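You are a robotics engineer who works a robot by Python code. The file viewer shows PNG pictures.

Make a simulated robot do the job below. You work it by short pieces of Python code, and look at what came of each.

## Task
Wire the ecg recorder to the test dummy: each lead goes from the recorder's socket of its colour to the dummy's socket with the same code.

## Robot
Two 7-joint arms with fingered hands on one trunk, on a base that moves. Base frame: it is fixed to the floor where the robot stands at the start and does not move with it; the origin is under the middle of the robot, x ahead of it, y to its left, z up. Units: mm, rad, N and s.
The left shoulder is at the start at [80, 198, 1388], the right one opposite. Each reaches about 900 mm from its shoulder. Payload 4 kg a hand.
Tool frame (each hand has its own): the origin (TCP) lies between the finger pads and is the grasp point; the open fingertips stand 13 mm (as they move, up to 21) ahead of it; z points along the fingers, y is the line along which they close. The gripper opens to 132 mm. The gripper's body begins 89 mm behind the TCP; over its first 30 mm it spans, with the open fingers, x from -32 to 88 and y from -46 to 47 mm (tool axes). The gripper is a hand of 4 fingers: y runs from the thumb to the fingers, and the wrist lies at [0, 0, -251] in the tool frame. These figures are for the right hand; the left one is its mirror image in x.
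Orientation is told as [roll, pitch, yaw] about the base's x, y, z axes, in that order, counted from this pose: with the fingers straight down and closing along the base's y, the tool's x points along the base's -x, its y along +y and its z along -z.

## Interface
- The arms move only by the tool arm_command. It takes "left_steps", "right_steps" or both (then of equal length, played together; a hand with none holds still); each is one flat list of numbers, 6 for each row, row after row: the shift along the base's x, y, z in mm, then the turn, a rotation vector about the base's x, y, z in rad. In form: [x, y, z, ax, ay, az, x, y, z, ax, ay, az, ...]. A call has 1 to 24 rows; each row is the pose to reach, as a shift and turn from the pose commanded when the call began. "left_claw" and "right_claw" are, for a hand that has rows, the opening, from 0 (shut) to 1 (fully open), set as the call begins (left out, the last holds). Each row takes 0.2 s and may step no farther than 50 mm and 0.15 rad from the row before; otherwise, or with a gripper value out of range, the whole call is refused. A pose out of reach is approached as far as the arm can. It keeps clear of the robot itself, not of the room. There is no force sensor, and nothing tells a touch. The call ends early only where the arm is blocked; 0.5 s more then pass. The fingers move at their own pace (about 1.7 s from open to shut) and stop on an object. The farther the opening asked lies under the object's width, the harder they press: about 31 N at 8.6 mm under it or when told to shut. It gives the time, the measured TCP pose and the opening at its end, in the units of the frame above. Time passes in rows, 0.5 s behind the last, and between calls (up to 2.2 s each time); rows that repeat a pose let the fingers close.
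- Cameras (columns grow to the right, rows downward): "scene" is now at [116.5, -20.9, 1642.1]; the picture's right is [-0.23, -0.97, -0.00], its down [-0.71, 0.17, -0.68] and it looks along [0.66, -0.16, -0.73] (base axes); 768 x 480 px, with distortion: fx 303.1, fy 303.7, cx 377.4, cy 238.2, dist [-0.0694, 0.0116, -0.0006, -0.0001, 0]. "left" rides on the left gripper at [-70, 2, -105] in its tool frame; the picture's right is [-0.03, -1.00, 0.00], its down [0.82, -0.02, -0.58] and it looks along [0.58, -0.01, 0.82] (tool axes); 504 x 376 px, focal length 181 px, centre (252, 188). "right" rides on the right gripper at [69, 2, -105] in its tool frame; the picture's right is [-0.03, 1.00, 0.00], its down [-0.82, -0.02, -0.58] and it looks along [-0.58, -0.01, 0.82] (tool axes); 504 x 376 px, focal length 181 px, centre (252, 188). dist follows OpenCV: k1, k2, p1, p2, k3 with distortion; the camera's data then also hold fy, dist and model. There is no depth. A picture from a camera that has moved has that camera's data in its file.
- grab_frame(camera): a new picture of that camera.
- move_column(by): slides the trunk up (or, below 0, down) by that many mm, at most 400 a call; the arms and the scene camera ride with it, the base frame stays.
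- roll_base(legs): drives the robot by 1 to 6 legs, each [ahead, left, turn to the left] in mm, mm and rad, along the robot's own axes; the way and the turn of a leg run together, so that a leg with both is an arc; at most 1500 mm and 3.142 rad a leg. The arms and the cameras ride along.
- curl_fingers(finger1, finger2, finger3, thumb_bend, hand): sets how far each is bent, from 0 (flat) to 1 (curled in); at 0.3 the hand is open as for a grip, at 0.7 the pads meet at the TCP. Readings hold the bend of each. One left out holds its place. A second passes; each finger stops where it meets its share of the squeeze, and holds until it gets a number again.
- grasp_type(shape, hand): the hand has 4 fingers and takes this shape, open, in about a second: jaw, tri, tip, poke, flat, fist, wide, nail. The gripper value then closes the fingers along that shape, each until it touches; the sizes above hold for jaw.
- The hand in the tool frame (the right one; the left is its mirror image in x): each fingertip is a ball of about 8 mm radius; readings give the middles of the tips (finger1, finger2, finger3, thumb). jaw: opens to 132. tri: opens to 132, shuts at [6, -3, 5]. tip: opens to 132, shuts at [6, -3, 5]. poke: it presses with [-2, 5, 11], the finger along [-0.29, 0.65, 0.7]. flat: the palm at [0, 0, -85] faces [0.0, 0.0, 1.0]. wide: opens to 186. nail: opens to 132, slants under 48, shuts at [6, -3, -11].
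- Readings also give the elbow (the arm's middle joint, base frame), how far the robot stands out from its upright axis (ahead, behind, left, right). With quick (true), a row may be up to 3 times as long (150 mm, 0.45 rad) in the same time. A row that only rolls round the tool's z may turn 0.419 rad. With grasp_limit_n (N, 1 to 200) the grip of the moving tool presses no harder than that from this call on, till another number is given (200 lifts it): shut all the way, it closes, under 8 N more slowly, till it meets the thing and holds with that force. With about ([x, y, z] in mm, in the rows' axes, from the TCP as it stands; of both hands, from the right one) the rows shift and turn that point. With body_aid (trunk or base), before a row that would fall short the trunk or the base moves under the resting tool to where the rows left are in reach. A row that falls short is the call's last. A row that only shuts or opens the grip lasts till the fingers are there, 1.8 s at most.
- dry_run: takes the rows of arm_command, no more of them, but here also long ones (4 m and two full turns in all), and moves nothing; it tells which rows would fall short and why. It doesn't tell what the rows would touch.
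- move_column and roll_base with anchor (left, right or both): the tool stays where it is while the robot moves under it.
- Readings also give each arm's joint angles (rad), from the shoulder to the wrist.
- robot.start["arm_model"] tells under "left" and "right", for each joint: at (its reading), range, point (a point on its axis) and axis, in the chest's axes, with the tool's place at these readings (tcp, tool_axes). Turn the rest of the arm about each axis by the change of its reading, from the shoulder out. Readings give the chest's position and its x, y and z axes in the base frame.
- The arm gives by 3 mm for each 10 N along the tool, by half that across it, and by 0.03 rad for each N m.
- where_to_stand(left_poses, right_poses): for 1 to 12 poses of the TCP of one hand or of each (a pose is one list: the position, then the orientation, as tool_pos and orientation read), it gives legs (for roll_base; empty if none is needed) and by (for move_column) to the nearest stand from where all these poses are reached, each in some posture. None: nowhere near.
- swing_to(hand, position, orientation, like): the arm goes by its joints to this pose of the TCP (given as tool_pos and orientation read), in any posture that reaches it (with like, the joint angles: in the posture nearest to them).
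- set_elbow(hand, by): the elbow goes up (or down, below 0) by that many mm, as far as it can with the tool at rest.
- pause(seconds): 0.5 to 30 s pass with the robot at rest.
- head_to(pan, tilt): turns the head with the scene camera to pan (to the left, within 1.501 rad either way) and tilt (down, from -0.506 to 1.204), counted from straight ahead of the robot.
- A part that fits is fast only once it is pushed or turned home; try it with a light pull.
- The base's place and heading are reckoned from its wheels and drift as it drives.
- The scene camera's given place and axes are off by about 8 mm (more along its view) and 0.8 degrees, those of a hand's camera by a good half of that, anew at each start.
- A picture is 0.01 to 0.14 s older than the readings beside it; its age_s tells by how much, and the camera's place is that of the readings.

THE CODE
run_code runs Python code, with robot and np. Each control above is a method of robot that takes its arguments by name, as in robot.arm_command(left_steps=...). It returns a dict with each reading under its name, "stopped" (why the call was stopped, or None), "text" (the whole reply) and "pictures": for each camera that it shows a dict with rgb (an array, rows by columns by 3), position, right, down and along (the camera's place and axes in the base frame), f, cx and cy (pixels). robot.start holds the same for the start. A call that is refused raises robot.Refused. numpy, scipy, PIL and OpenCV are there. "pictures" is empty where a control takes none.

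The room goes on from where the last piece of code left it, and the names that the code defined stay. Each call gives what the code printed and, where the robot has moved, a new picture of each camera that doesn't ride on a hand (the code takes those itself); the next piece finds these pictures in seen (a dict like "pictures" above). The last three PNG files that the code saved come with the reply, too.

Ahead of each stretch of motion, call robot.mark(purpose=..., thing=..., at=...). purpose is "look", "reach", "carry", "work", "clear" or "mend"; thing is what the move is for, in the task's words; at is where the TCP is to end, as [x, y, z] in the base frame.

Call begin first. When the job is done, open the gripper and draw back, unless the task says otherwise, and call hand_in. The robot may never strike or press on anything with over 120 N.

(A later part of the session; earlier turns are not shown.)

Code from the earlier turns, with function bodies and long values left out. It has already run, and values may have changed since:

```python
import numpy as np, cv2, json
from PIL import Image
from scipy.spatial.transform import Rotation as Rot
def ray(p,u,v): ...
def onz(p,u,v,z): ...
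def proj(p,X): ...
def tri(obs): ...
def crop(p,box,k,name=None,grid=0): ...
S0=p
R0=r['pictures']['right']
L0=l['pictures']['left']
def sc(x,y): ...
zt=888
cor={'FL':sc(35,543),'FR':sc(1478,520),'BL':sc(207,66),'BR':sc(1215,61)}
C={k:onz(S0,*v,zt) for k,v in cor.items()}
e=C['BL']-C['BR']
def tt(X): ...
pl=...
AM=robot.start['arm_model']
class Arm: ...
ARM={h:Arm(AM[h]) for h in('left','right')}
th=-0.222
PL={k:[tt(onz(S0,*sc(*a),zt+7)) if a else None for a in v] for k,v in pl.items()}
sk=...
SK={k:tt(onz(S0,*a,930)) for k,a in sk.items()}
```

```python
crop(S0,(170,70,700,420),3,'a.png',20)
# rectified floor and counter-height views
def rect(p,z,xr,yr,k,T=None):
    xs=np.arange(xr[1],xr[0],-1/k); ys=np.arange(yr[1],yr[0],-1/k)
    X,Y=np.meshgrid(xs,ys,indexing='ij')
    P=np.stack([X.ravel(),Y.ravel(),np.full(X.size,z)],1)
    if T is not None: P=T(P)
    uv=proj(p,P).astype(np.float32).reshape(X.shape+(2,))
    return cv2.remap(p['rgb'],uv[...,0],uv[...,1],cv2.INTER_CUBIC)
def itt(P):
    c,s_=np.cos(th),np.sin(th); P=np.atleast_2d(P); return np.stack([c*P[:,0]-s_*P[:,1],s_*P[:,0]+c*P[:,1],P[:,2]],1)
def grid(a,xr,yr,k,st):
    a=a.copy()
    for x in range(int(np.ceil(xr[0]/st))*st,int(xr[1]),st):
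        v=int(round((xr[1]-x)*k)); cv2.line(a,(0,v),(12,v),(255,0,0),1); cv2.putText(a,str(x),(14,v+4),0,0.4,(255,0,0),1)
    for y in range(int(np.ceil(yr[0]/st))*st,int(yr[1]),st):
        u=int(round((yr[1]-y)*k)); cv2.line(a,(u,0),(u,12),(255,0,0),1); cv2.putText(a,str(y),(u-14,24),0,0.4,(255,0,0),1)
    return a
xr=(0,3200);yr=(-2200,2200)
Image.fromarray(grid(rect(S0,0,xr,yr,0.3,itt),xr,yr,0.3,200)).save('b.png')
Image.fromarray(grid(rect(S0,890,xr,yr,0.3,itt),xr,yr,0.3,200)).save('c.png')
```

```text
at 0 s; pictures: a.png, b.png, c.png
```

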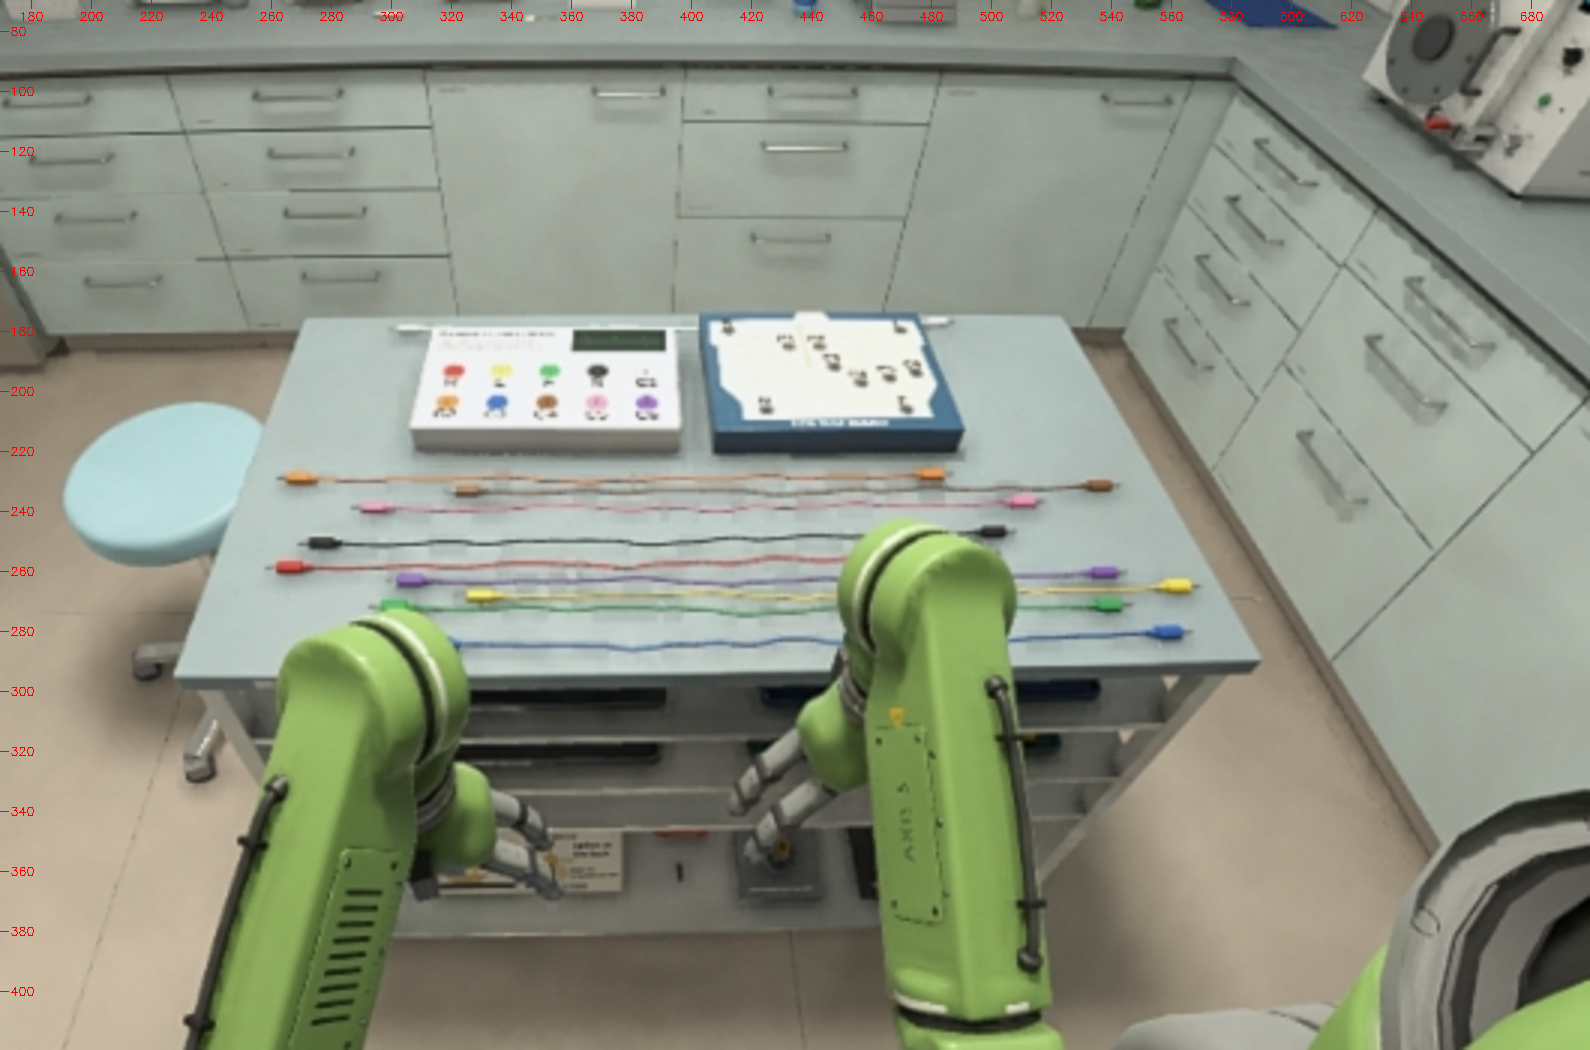

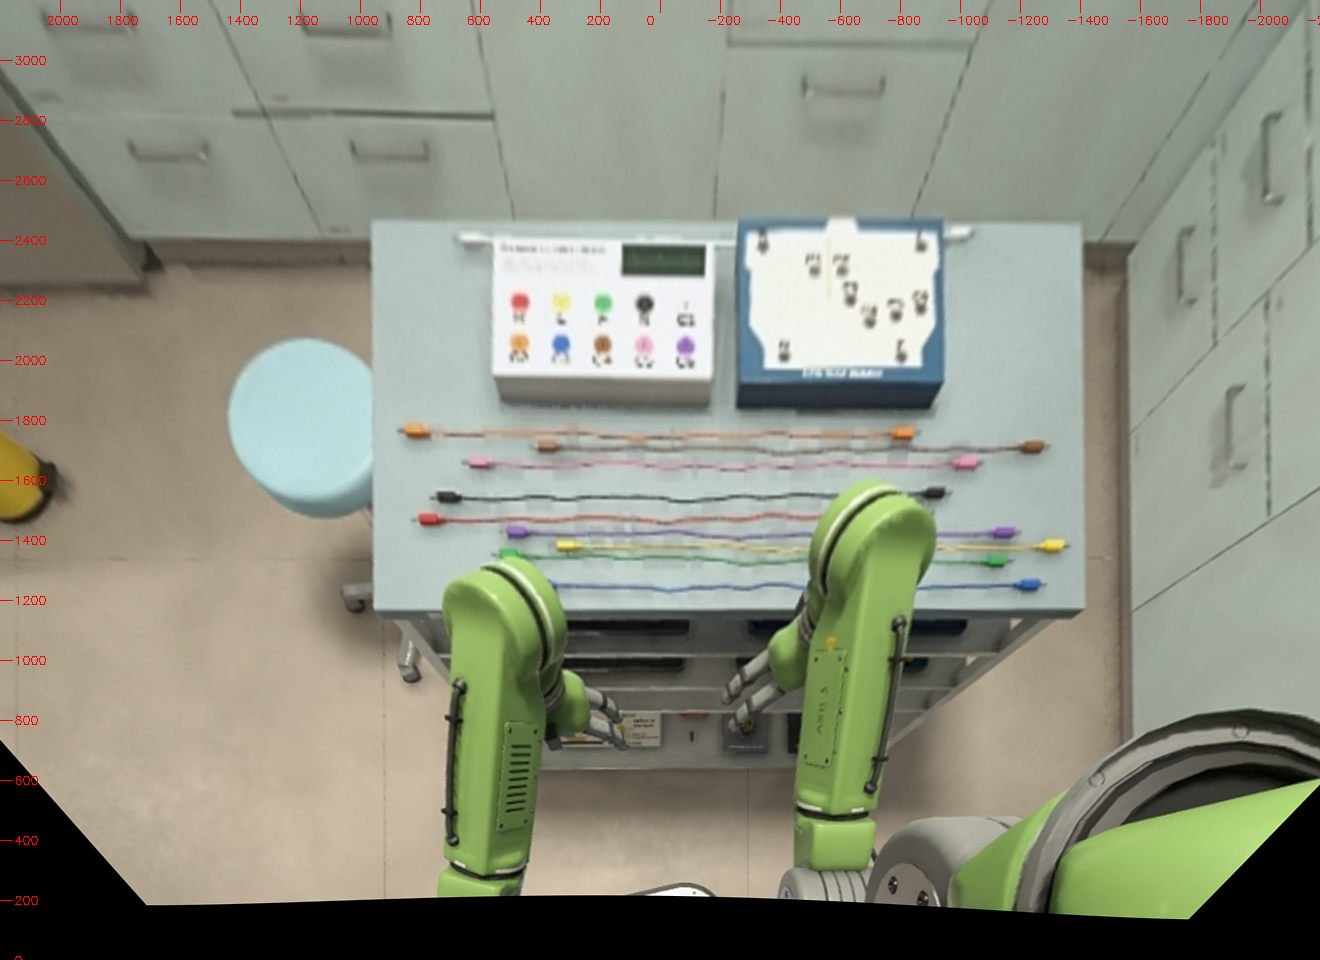

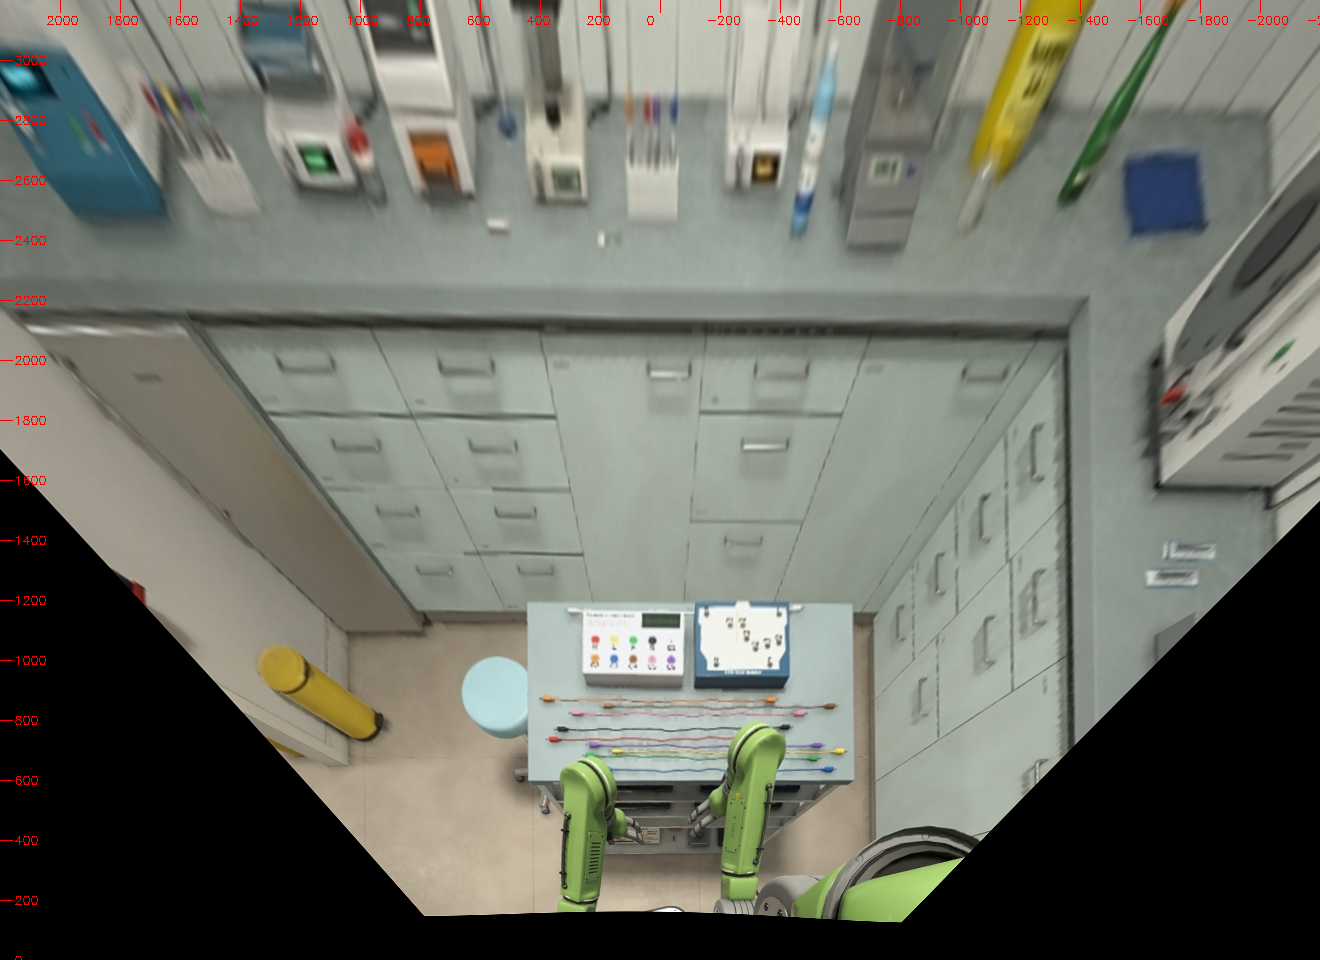

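```python
def Rpick(hand,a,camup=True,pin=None):
    # pin: horizontal unit direction of the pin; fingers lean by a toward the pin
    if pin is None: pin=np.array([0,1.,0]) if hand=='left' else np.array([0,-1.,0])
    up=np.array([0,0,1.]); z=np.sin(a)*pin-np.cos(a)*up; u=np.cos(a)*pin+np.sin(a)*up
    cam=u if camup else -u
    x=cam if hand=='right' else -cam
    return np.stack([x,np.cross(z,x),z],1)
def Rins(hand,a,psi,camup=True):
    # fingers point horizontally along heading psi; pin straight down
    d=np.array([np.cos(psi),np.sin(psi),0]); pin=np.array([0,0,-1.]); up=-d
    z=np.sin(a)*pin-np.cos(a)*up; u=np.cos(a)*pin+np.sin(a)*up
    cam=u if camup else -u
    x=cam if hand=='right' else -cam
    return np.stack([x,np.cross(z,x),z],1)
rng=np.random.default_rng(0)
def sols(hand,p,R,n=12):
    A=ARM[hand]; out=[]
    for i in range(n):
        q=A.q0.copy(); q[4:]=rng.uniform(-2.7,2.7,3)
        q,ep,er=A.ik(p,R,q)
        if ep<2 and er<0.01 and not any(np.abs(q[4:]-o[4:]).max()<0.5 for o in out): out.append(q)
    return out
PL['red'][1]=PL['red'][0]+[0,-740,0]; PL['blue'][0]=PL['blue'][1]+[0,740,0]
np.set_printoptions(precision=2)
ch=np.array([335,-100,1388.])
for camup,a in((True,np.radians(50)),(False,np.radians(35))):
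  print('camup',camup)
  for i,h in enumerate(('left','right')):
    for c in('orange','yellow','blue'):
        print(h,c,sols(h,PL[c][i]-ch,Rpick(h,a,camup)))
    for c in (('red','purple') if i==0 else ('R','L','N')):
      for psi in (0,0.8,1.57):
        print(h,'ins',c,psi,sols(h,SK[c]+[0,0,20]-ch,Rins(h,a,psi*(-1 if i==0 else 1),camup)))
```

```text
camup True
left orange [array([ 0.18,  0.11,  0.67,  0.67, -0.4 , -1.62, -2.68]), array([ 0.18,  0.08,  0.82,  0.5 ,  1.78,  1.58, -0.45])]
left yellow [array([-0.48, -0.76,  1.62,  0.41, -0.03, -2.12, -1.87]), array([-0.48, -0.08, -0.  ,  1.79,  1.11,  2.73, -0.97])]
left blue [array([-0.45, -0.1 , -0.38,  2.17,  1.18,  2.65, -0.9 ]), array([-0.45, -1.05,  1.49,  0.87,  1.62,  2.15, -0.26])]
left ins red 0 [array([ 0.24, -0.02,  0.92,  0.78,  0.51, -1.18, -1.53])]
left ins red 0.8 [array([ 0.43,  0.56,  0.25,  0.84,  1.17, -1.69, -2.31])]
left ins red 1.57 []
left ins purple 0 [array([-0.33, -0.41,  1.5 ,  0.44,  2.59,  1.03,  1.73]), array([-0.33, -0.42,  1.55,  0.38, -0.01, -1.01, -0.86])]
left ins purple 0.8 [array([-0.04, -0.25,  1.35,  0.47,  0.88, -1.27, -2.12])]
left ins purple 1.57 [array([ 0.06,  0.47,  0.53,  0.57,  1.34, -1.96, -2.54])]
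right orange [array([-0.27,  0.13,  0.7 ,  0.59, -0.14, -2.07, -2.16]), array([-0.27,  0.15,  0.63,  0.67,  1.59,  2.1 , -0.45])]
right yellow [array([ 0.35, -0.72,  1.19,  0.97,  1.85,  1.45, -0.55]), array([ 0.35, -0.51,  0.75,  1.35, -0.38, -1.57, -2.93])]
right blue [array([ 0.3 , -0.49,  0.3 ,  1.85, -0.33, -1.68, -2.89]), array([ 0.29, -0.83,  0.92,  1.42,  1.82,  1.56, -0.6 ])]
right ins R 0 [array([-0.28,  0.49,  0.56,  0.49,  2.63,  1.03,  1.67]), array([-0.28,  0.48,  0.72,  0.26, -0.01, -0.93, -0.93])]
right ins R 0.8 [array([-0.06,  0.76,  0.5 ,  0.07, -2.81,  1.01,  0.28]), array([-0.06,  0.73,  0.45,  0.21,  0.86, -1.08, -2.26])]
right ins R 1.57 []
right ins L 0 [array([ 0.14,  0.49,  0.29,  0.9 ,  0.43, -1.16, -1.43])]
right ins L 0.8 []
right ins L 1.57 []
right ins N 0 [array([-0.32, -0.5 ,  1.51,  0.56,  0.03, -1.06, -0.88]), array([-0.32,  0.12,  0.07,  1.76,  2.48,  1.52,  1.44])]
right ins N 0.8 [array([-0.01, -0.31,  1.29,  0.64,  0.91, -1.35, -2.08])]
right ins N 1.57 [array([ 0.08,  0.53,  0.18,  0.99,  1.44, -2.13, -2.38])]
camup False
left orange [array([ 0.28,  0.07,  0.9 ,  0.54, -0.11, -1.63,  0.29]), array([ 0.28,  0.59, -0.38,  1.5 ,  1.97,  1.85,  2.24])]
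left yellow [array([-0.33, -0.65,  0.99,  1.32,  0.26, -2.32,  1.08]), array([-0.33, -0.06, -0.13,  2.05,  1.4 ,  2.65,  2.14])]
left blue [array([-0.26, -0.36,  0.05,  2.13,  1.53,  2.49,  2.23]), array([-0.26, -0.94,  1.07,  1.48,  0.16, -2.17,  0.96])]
left ins red 0 [array([ 0.27, -0.21,  1.  ,  0.78,  0.56, -0.76,  1.32]), array([ 0.27, -0.27,  1.43,  0.21, -2.79,  0.55, -2.31])]
left ins red 0.8 [array([ 0.51,  0.44,  0.67,  0.25, -2.57,  1.46,  2.69]), array([ 0.51,  0.44,  0.69,  0.21,  1.41, -1.45,  0.38])]
left ins red 1.57 []
left ins purple 0 [array([-0.37, -0.59,  1.58,  0.39,  2.37,  0.63, -0.97]), array([-0.37, -0.58,  1.56,  0.42, -0.44, -0.64,  2.49])]
left ins purple 0.8 [array([ 0.04, -0.13,  0.63,  1.19, -2.73,  1.27, -2.92]), array([ 0.04, -0.37,  1.43,  0.33,  1.19, -1.03,  0.59])]
left ins purple 1.57 [array([ 0.14,  0.8 , -0.2 ,  0.9 ,  1.62, -2.01,  0.53])]
right orange [array([-0.16,  0.  ,  0.88,  0.67,  0.07, -2.03,  0.82]), array([-0.16,  0.49, -0.26,  1.52,  1.7 ,  2.27,  2.36])]
right yellow [array([ 0.5 , -0.58,  1.01,  1.22, -0.05, -1.63,  0.03]), array([ 0.5 ,  0.09, -0.31,  2.07,  2.02,  1.87,  1.98])]
right blue [array([ 0.48, -0.9 ,  1.14,  1.36, -0.09, -1.58,  0.05]), array([ 0.48, -0.13, -0.27,  2.25,  2.02,  1.86,  2.  ])]
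right ins R 0 [array([-0.31,  0.49,  0.06,  1.07,  2.54,  0.84, -1.31]), array([-0.31,  0.3 ,  0.58,  0.63, -0.25, -0.72,  2.3 ])]
right ins R 0.8 [array([-0.01,  0.59,  0.6 ,  0.08,  1.23, -0.89,  0.44]), array([-0.01,  0.69, -0.01,  0.82, -2.6 ,  1.06, -2.97])]
right ins R 1.57 []
right ins L 0 [array([ 0.16,  0.14,  0.95,  0.32,  0.43, -0.55,  1.37])]
right ins L 0.8 []
right ins L 1.57 []
right ins N 0 [array([-0.36, -0.66,  1.48,  0.62, -0.37, -0.68,  2.43]), array([-0.36, -0.48,  1.  ,  1.12,  2.48,  0.88, -1.26])]
right ins N 0.8 [array([ 0.07,  0.22, -0.17,  1.76, -2.8 ,  1.4 , -2.9 ]), array([ 0.07, -0.17,  0.63,  1.25,  1.14, -1.31,  0.93])]
right ins N 1.57 [array([ 0.16,  0.52,  0.33,  0.62,  1.62, -2.02,  0.5 ]), array([ 0.16,  0.48,  0.58,  0.33, -2.83,  1.94,  2.27])]
at 0 s; pictures: none, as the robot has not moved
```

```python
def leg(dx,dy,t):
    if abs(t)<1e-6: return [dx,dy,0]
    V=np.array([[np.sin(t),-(1-np.cos(t))],[1-np.cos(t),np.sin(t)]])/t
    a=np.linalg.solve(V,[dx,dy]); return [float(a[0]),float(a[1]),float(t)]
G=itt(np.array([335,-100,0.]))[0]
L_=leg(G[0]+0.9,G[1]+1.4,th); print(L_)
robot.mark(purpose='reach',thing='the leads on the table',at=itt(np.array([335+377,-100-260,988.]))[0].tolist())
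r=robot.roll_base(legs=[L_]); print(r['text'])
r=robot.head_to(pan=0.0,tilt=0.95); print(r['text'])
ST=r
```

```text
[323.26392421345906, -135.27981678311124, -0.222]
time_s: 3.5
left_tool_pos: [689.7, -227.8, 985.7]
left_orientation: [-0.001, 0.003, -0.229]
left_grip_width: 131.9
left_shape: jaw
left_bend: [0.3, 0.3, 0.3, 0.3]
left_fingertips: [[-18.2, 74.1, 5.4], [18.1, 73.8, 5.3], [18.1, -73.4, 5.8], [-18.3, -74.4, 5.0]]
left_joint angles: [-0.482, -0.503, 1.21, 1.319, 1.958, 2.74, -2.274]
left_elbow: [467.6, -37.4, 1136.1]
right_tool_pos: [613.7, -515.9, 985.1]
right_orientation: [0.002, 0.005, -0.229]
right_grip_width: 131.8
right_shape: jaw
right_bend: [0.3, 0.3, 0.3, 0.3]
right_fingertips: [[18.1, 74.2, 5.3], [-18.0, 73.7, 5.1], [-18.0, -74.3, 5.3], [17.4, -73.6, 5.6]]
right_joint angles: [0.211, -0.656, 1.204, 1.497, 1.894, 2.81, 0.112]
right_elbow: [353.4, -390.9, 1129.9]
trunk travel left (down, up): [-798.0, 42.0]
robot x, y, heading: [302.3, -175.8, -0.227]
stands out: [483.0, 275.0, 311.0, 345.0]
chest position: [307.8, -177.5, 1389.4]
chest axes: [[0.974, -0.2265, -0.0024], [0.2266, 0.974, 0.0009], [0.0021, -0.0015, 1.0]]
head pan, tilt: [-0.236, 0.817]
time_s: 4.6
left_tool_pos: [689.0, -225.5, 986.9]
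left_orientation: [-0.001, 0.002, -0.229]
left_grip_width: 131.9
left_shape: jaw
left_bend: [0.3, 0.3, 0.3, 0.3]
left_fingertips: [[-18.2, 74.1, 5.4], [18.1, 73.8, 5.3], [18.1, -73.4, 5.8], [-18.3, -74.4, 5.0]]
left_joint angles: [-0.482, -0.504, 1.21, 1.321, 1.958, 2.74, -2.274]
left_elbow: [467.6, -37.4, 1136.1]
right_tool_pos: [613.2, -515.2, 986.9]
right_orientation: [0.001, 0.003, -0.229]
right_grip_width: 131.8
right_shape: jaw
right_bend: [0.3, 0.3, 0.3, 0.3]
right_fingertips: [[18.1, 74.2, 5.3], [-18.0, 73.7, 5.1], [-18.0, -74.3, 5.3], [17.4, -73.6, 5.6]]
right_joint angles: [0.211, -0.656, 1.204, 1.499, 1.894, 2.81, 0.112]
right_elbow: [353.4, -390.9, 1129.9]
trunk travel left (down, up): [-798.0, 42.0]
robot x, y, heading: [302.3, -175.7, -0.227]
stands out: [482.0, 275.0, 312.0, 344.0]
chest position: [305.6, -175.6, 1388.7]
chest axes: [[0.974, -0.2265, -0.0011], [0.2265, 0.974, 0.0004], [0.001, -0.0006, 1.0]]
head pan, tilt: [0.0, 0.949]
at 5 s; pictures: scene
```

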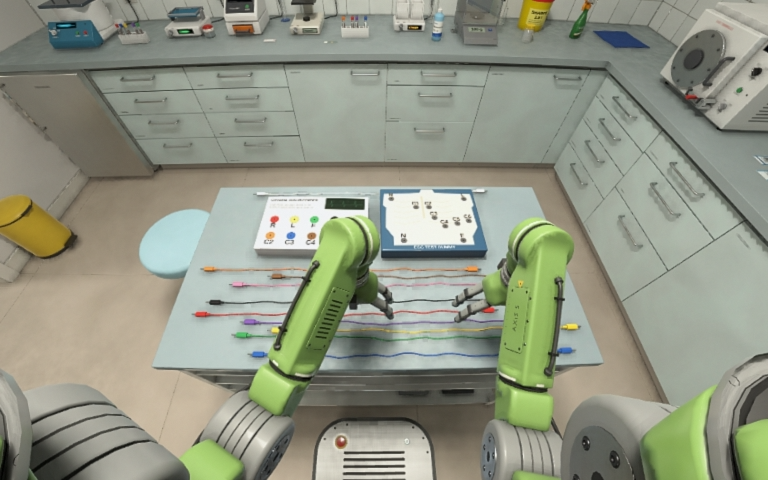

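```python
def grab(c): return robot.grab_frame(camera=c)['pictures'][c]
def grabn(c,n=6):
    ps=[grab(c) for i in range(n)]; p=dict(ps[-1]); p['rgb']=np.round(np.mean([q['rgb'].astype(float) for q in ps],0)).astype(np.uint8); return p
S1=grabn('scene');R1=grabn('right');L1=grabn('left')
crop(S1,(245,180,500,265),7,'a.png',10)
crop(R1,(0,0,504,376),3,'b.png',20)
crop(L1,(0,0,504,376),3,'c.png',20)
for p in (S1,R1,L1): print({k:(np.round(v,4).tolist() if k not in('model',) else v) for k,v in p.items() if k!='rgb'})
```

```text
{'position': [411.6, -200.7, 1631.1], 'right': [-0.2267, -0.974, -0.0004], 'down': [-0.7925, 0.1847, -0.5812], 'along': [0.5661, -0.1314, -0.8138], 'f': 303.1, 'cx': 377.4, 'cy': 238.2, 'fy': 303.7, 'dist': [-0.0694, 0.0116, -0.0006, -0.0001, 0.0], 'model': 'radial', 'age_s': 0.123}
{'position': [546.4, -498.1, 1090.9], 'right': [0.2502, 0.9682, 0.0013], 'down': [0.7912, -0.2053, 0.5762], 'along': [0.558, -0.1431, -0.8173], 'f': 181.0, 'cx': 252.0, 'cy': 188.0, 'age_s': 0.109}
{'position': [757.6, -241.6, 1091.4], 'right': [-0.203, -0.9792, 0.0003], 'down': [-0.7982, 0.1656, 0.5792], 'along': [-0.5671, 0.1173, -0.8152], 'f': 181.0, 'cx': 252.0, 'cy': 188.0, 'age_s': 0.102}
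at 5 s; pictures: a.png, b.png, c.png
```

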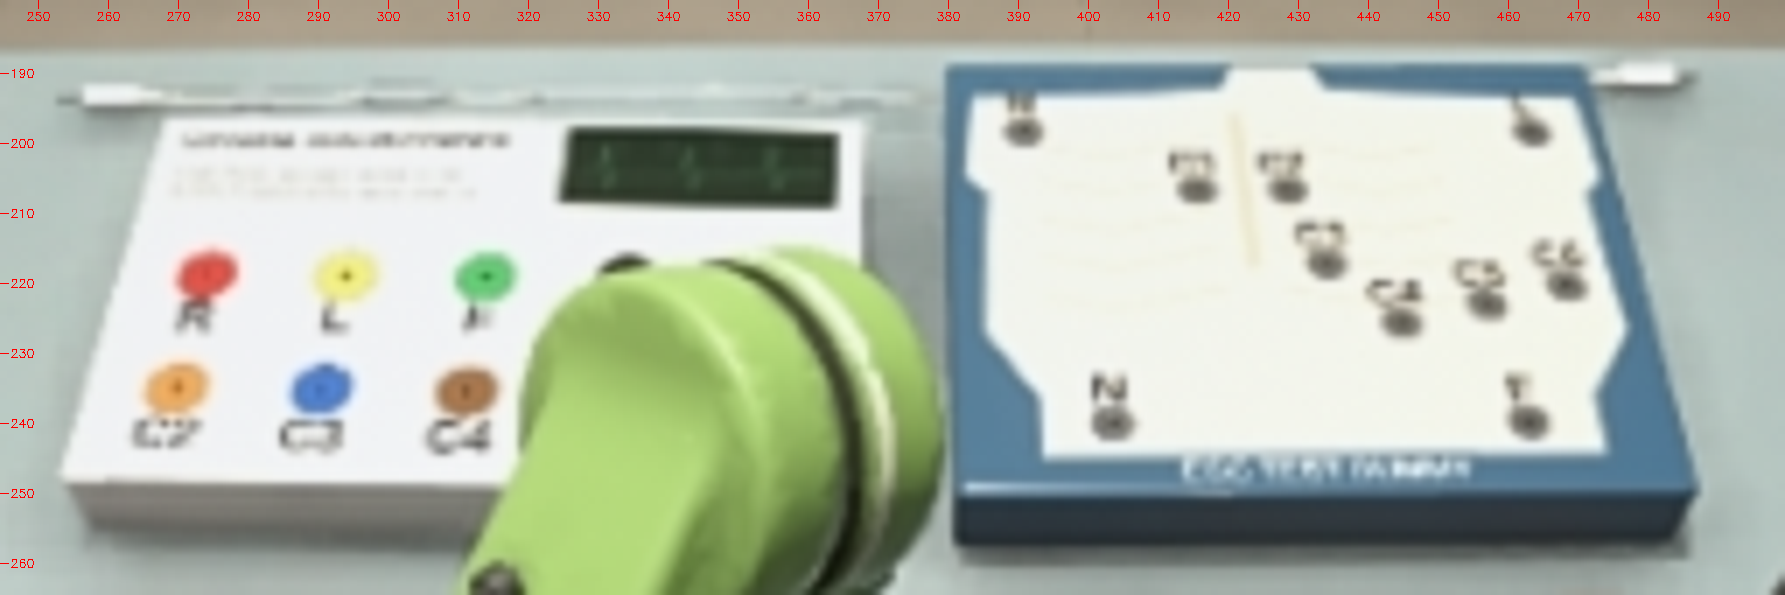

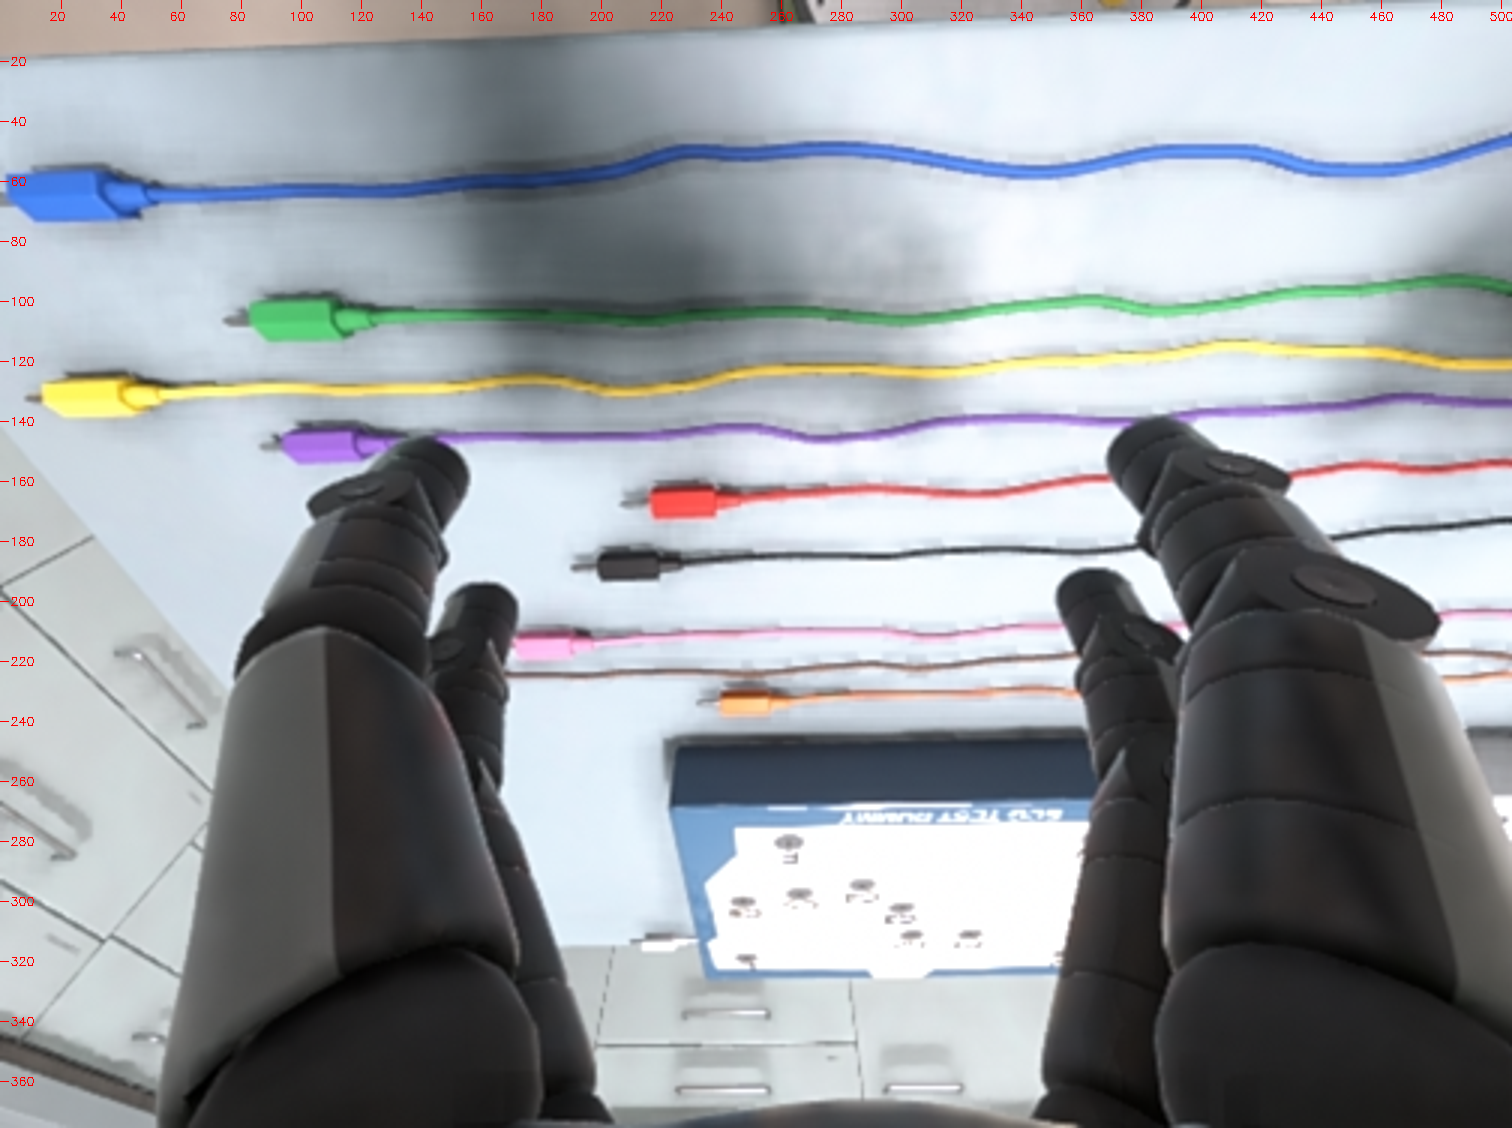

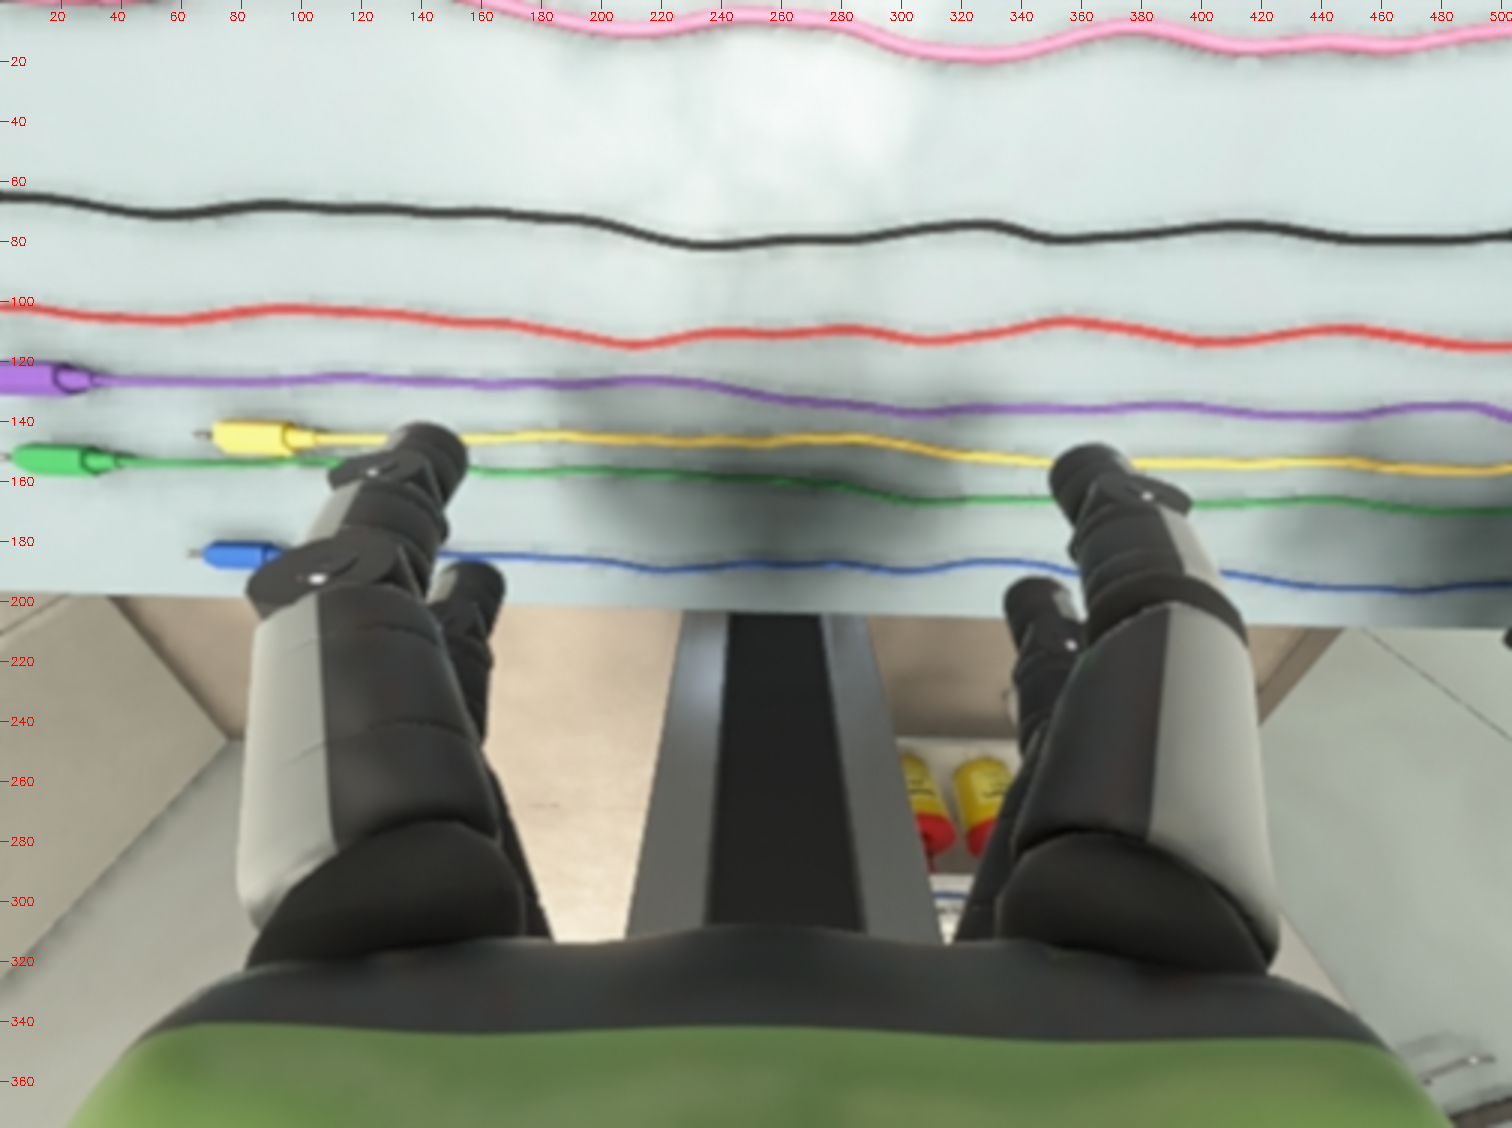

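```python
crop(R1,(0,45,170,165),9,'a.png',10)
crop(R1,(160,145,380,330),7,'b.png',10)
crop(S1,(180,255,620,370),4,'c.png',10)
```

```text
at 5 s; pictures: a.png, b.png, c.png
```

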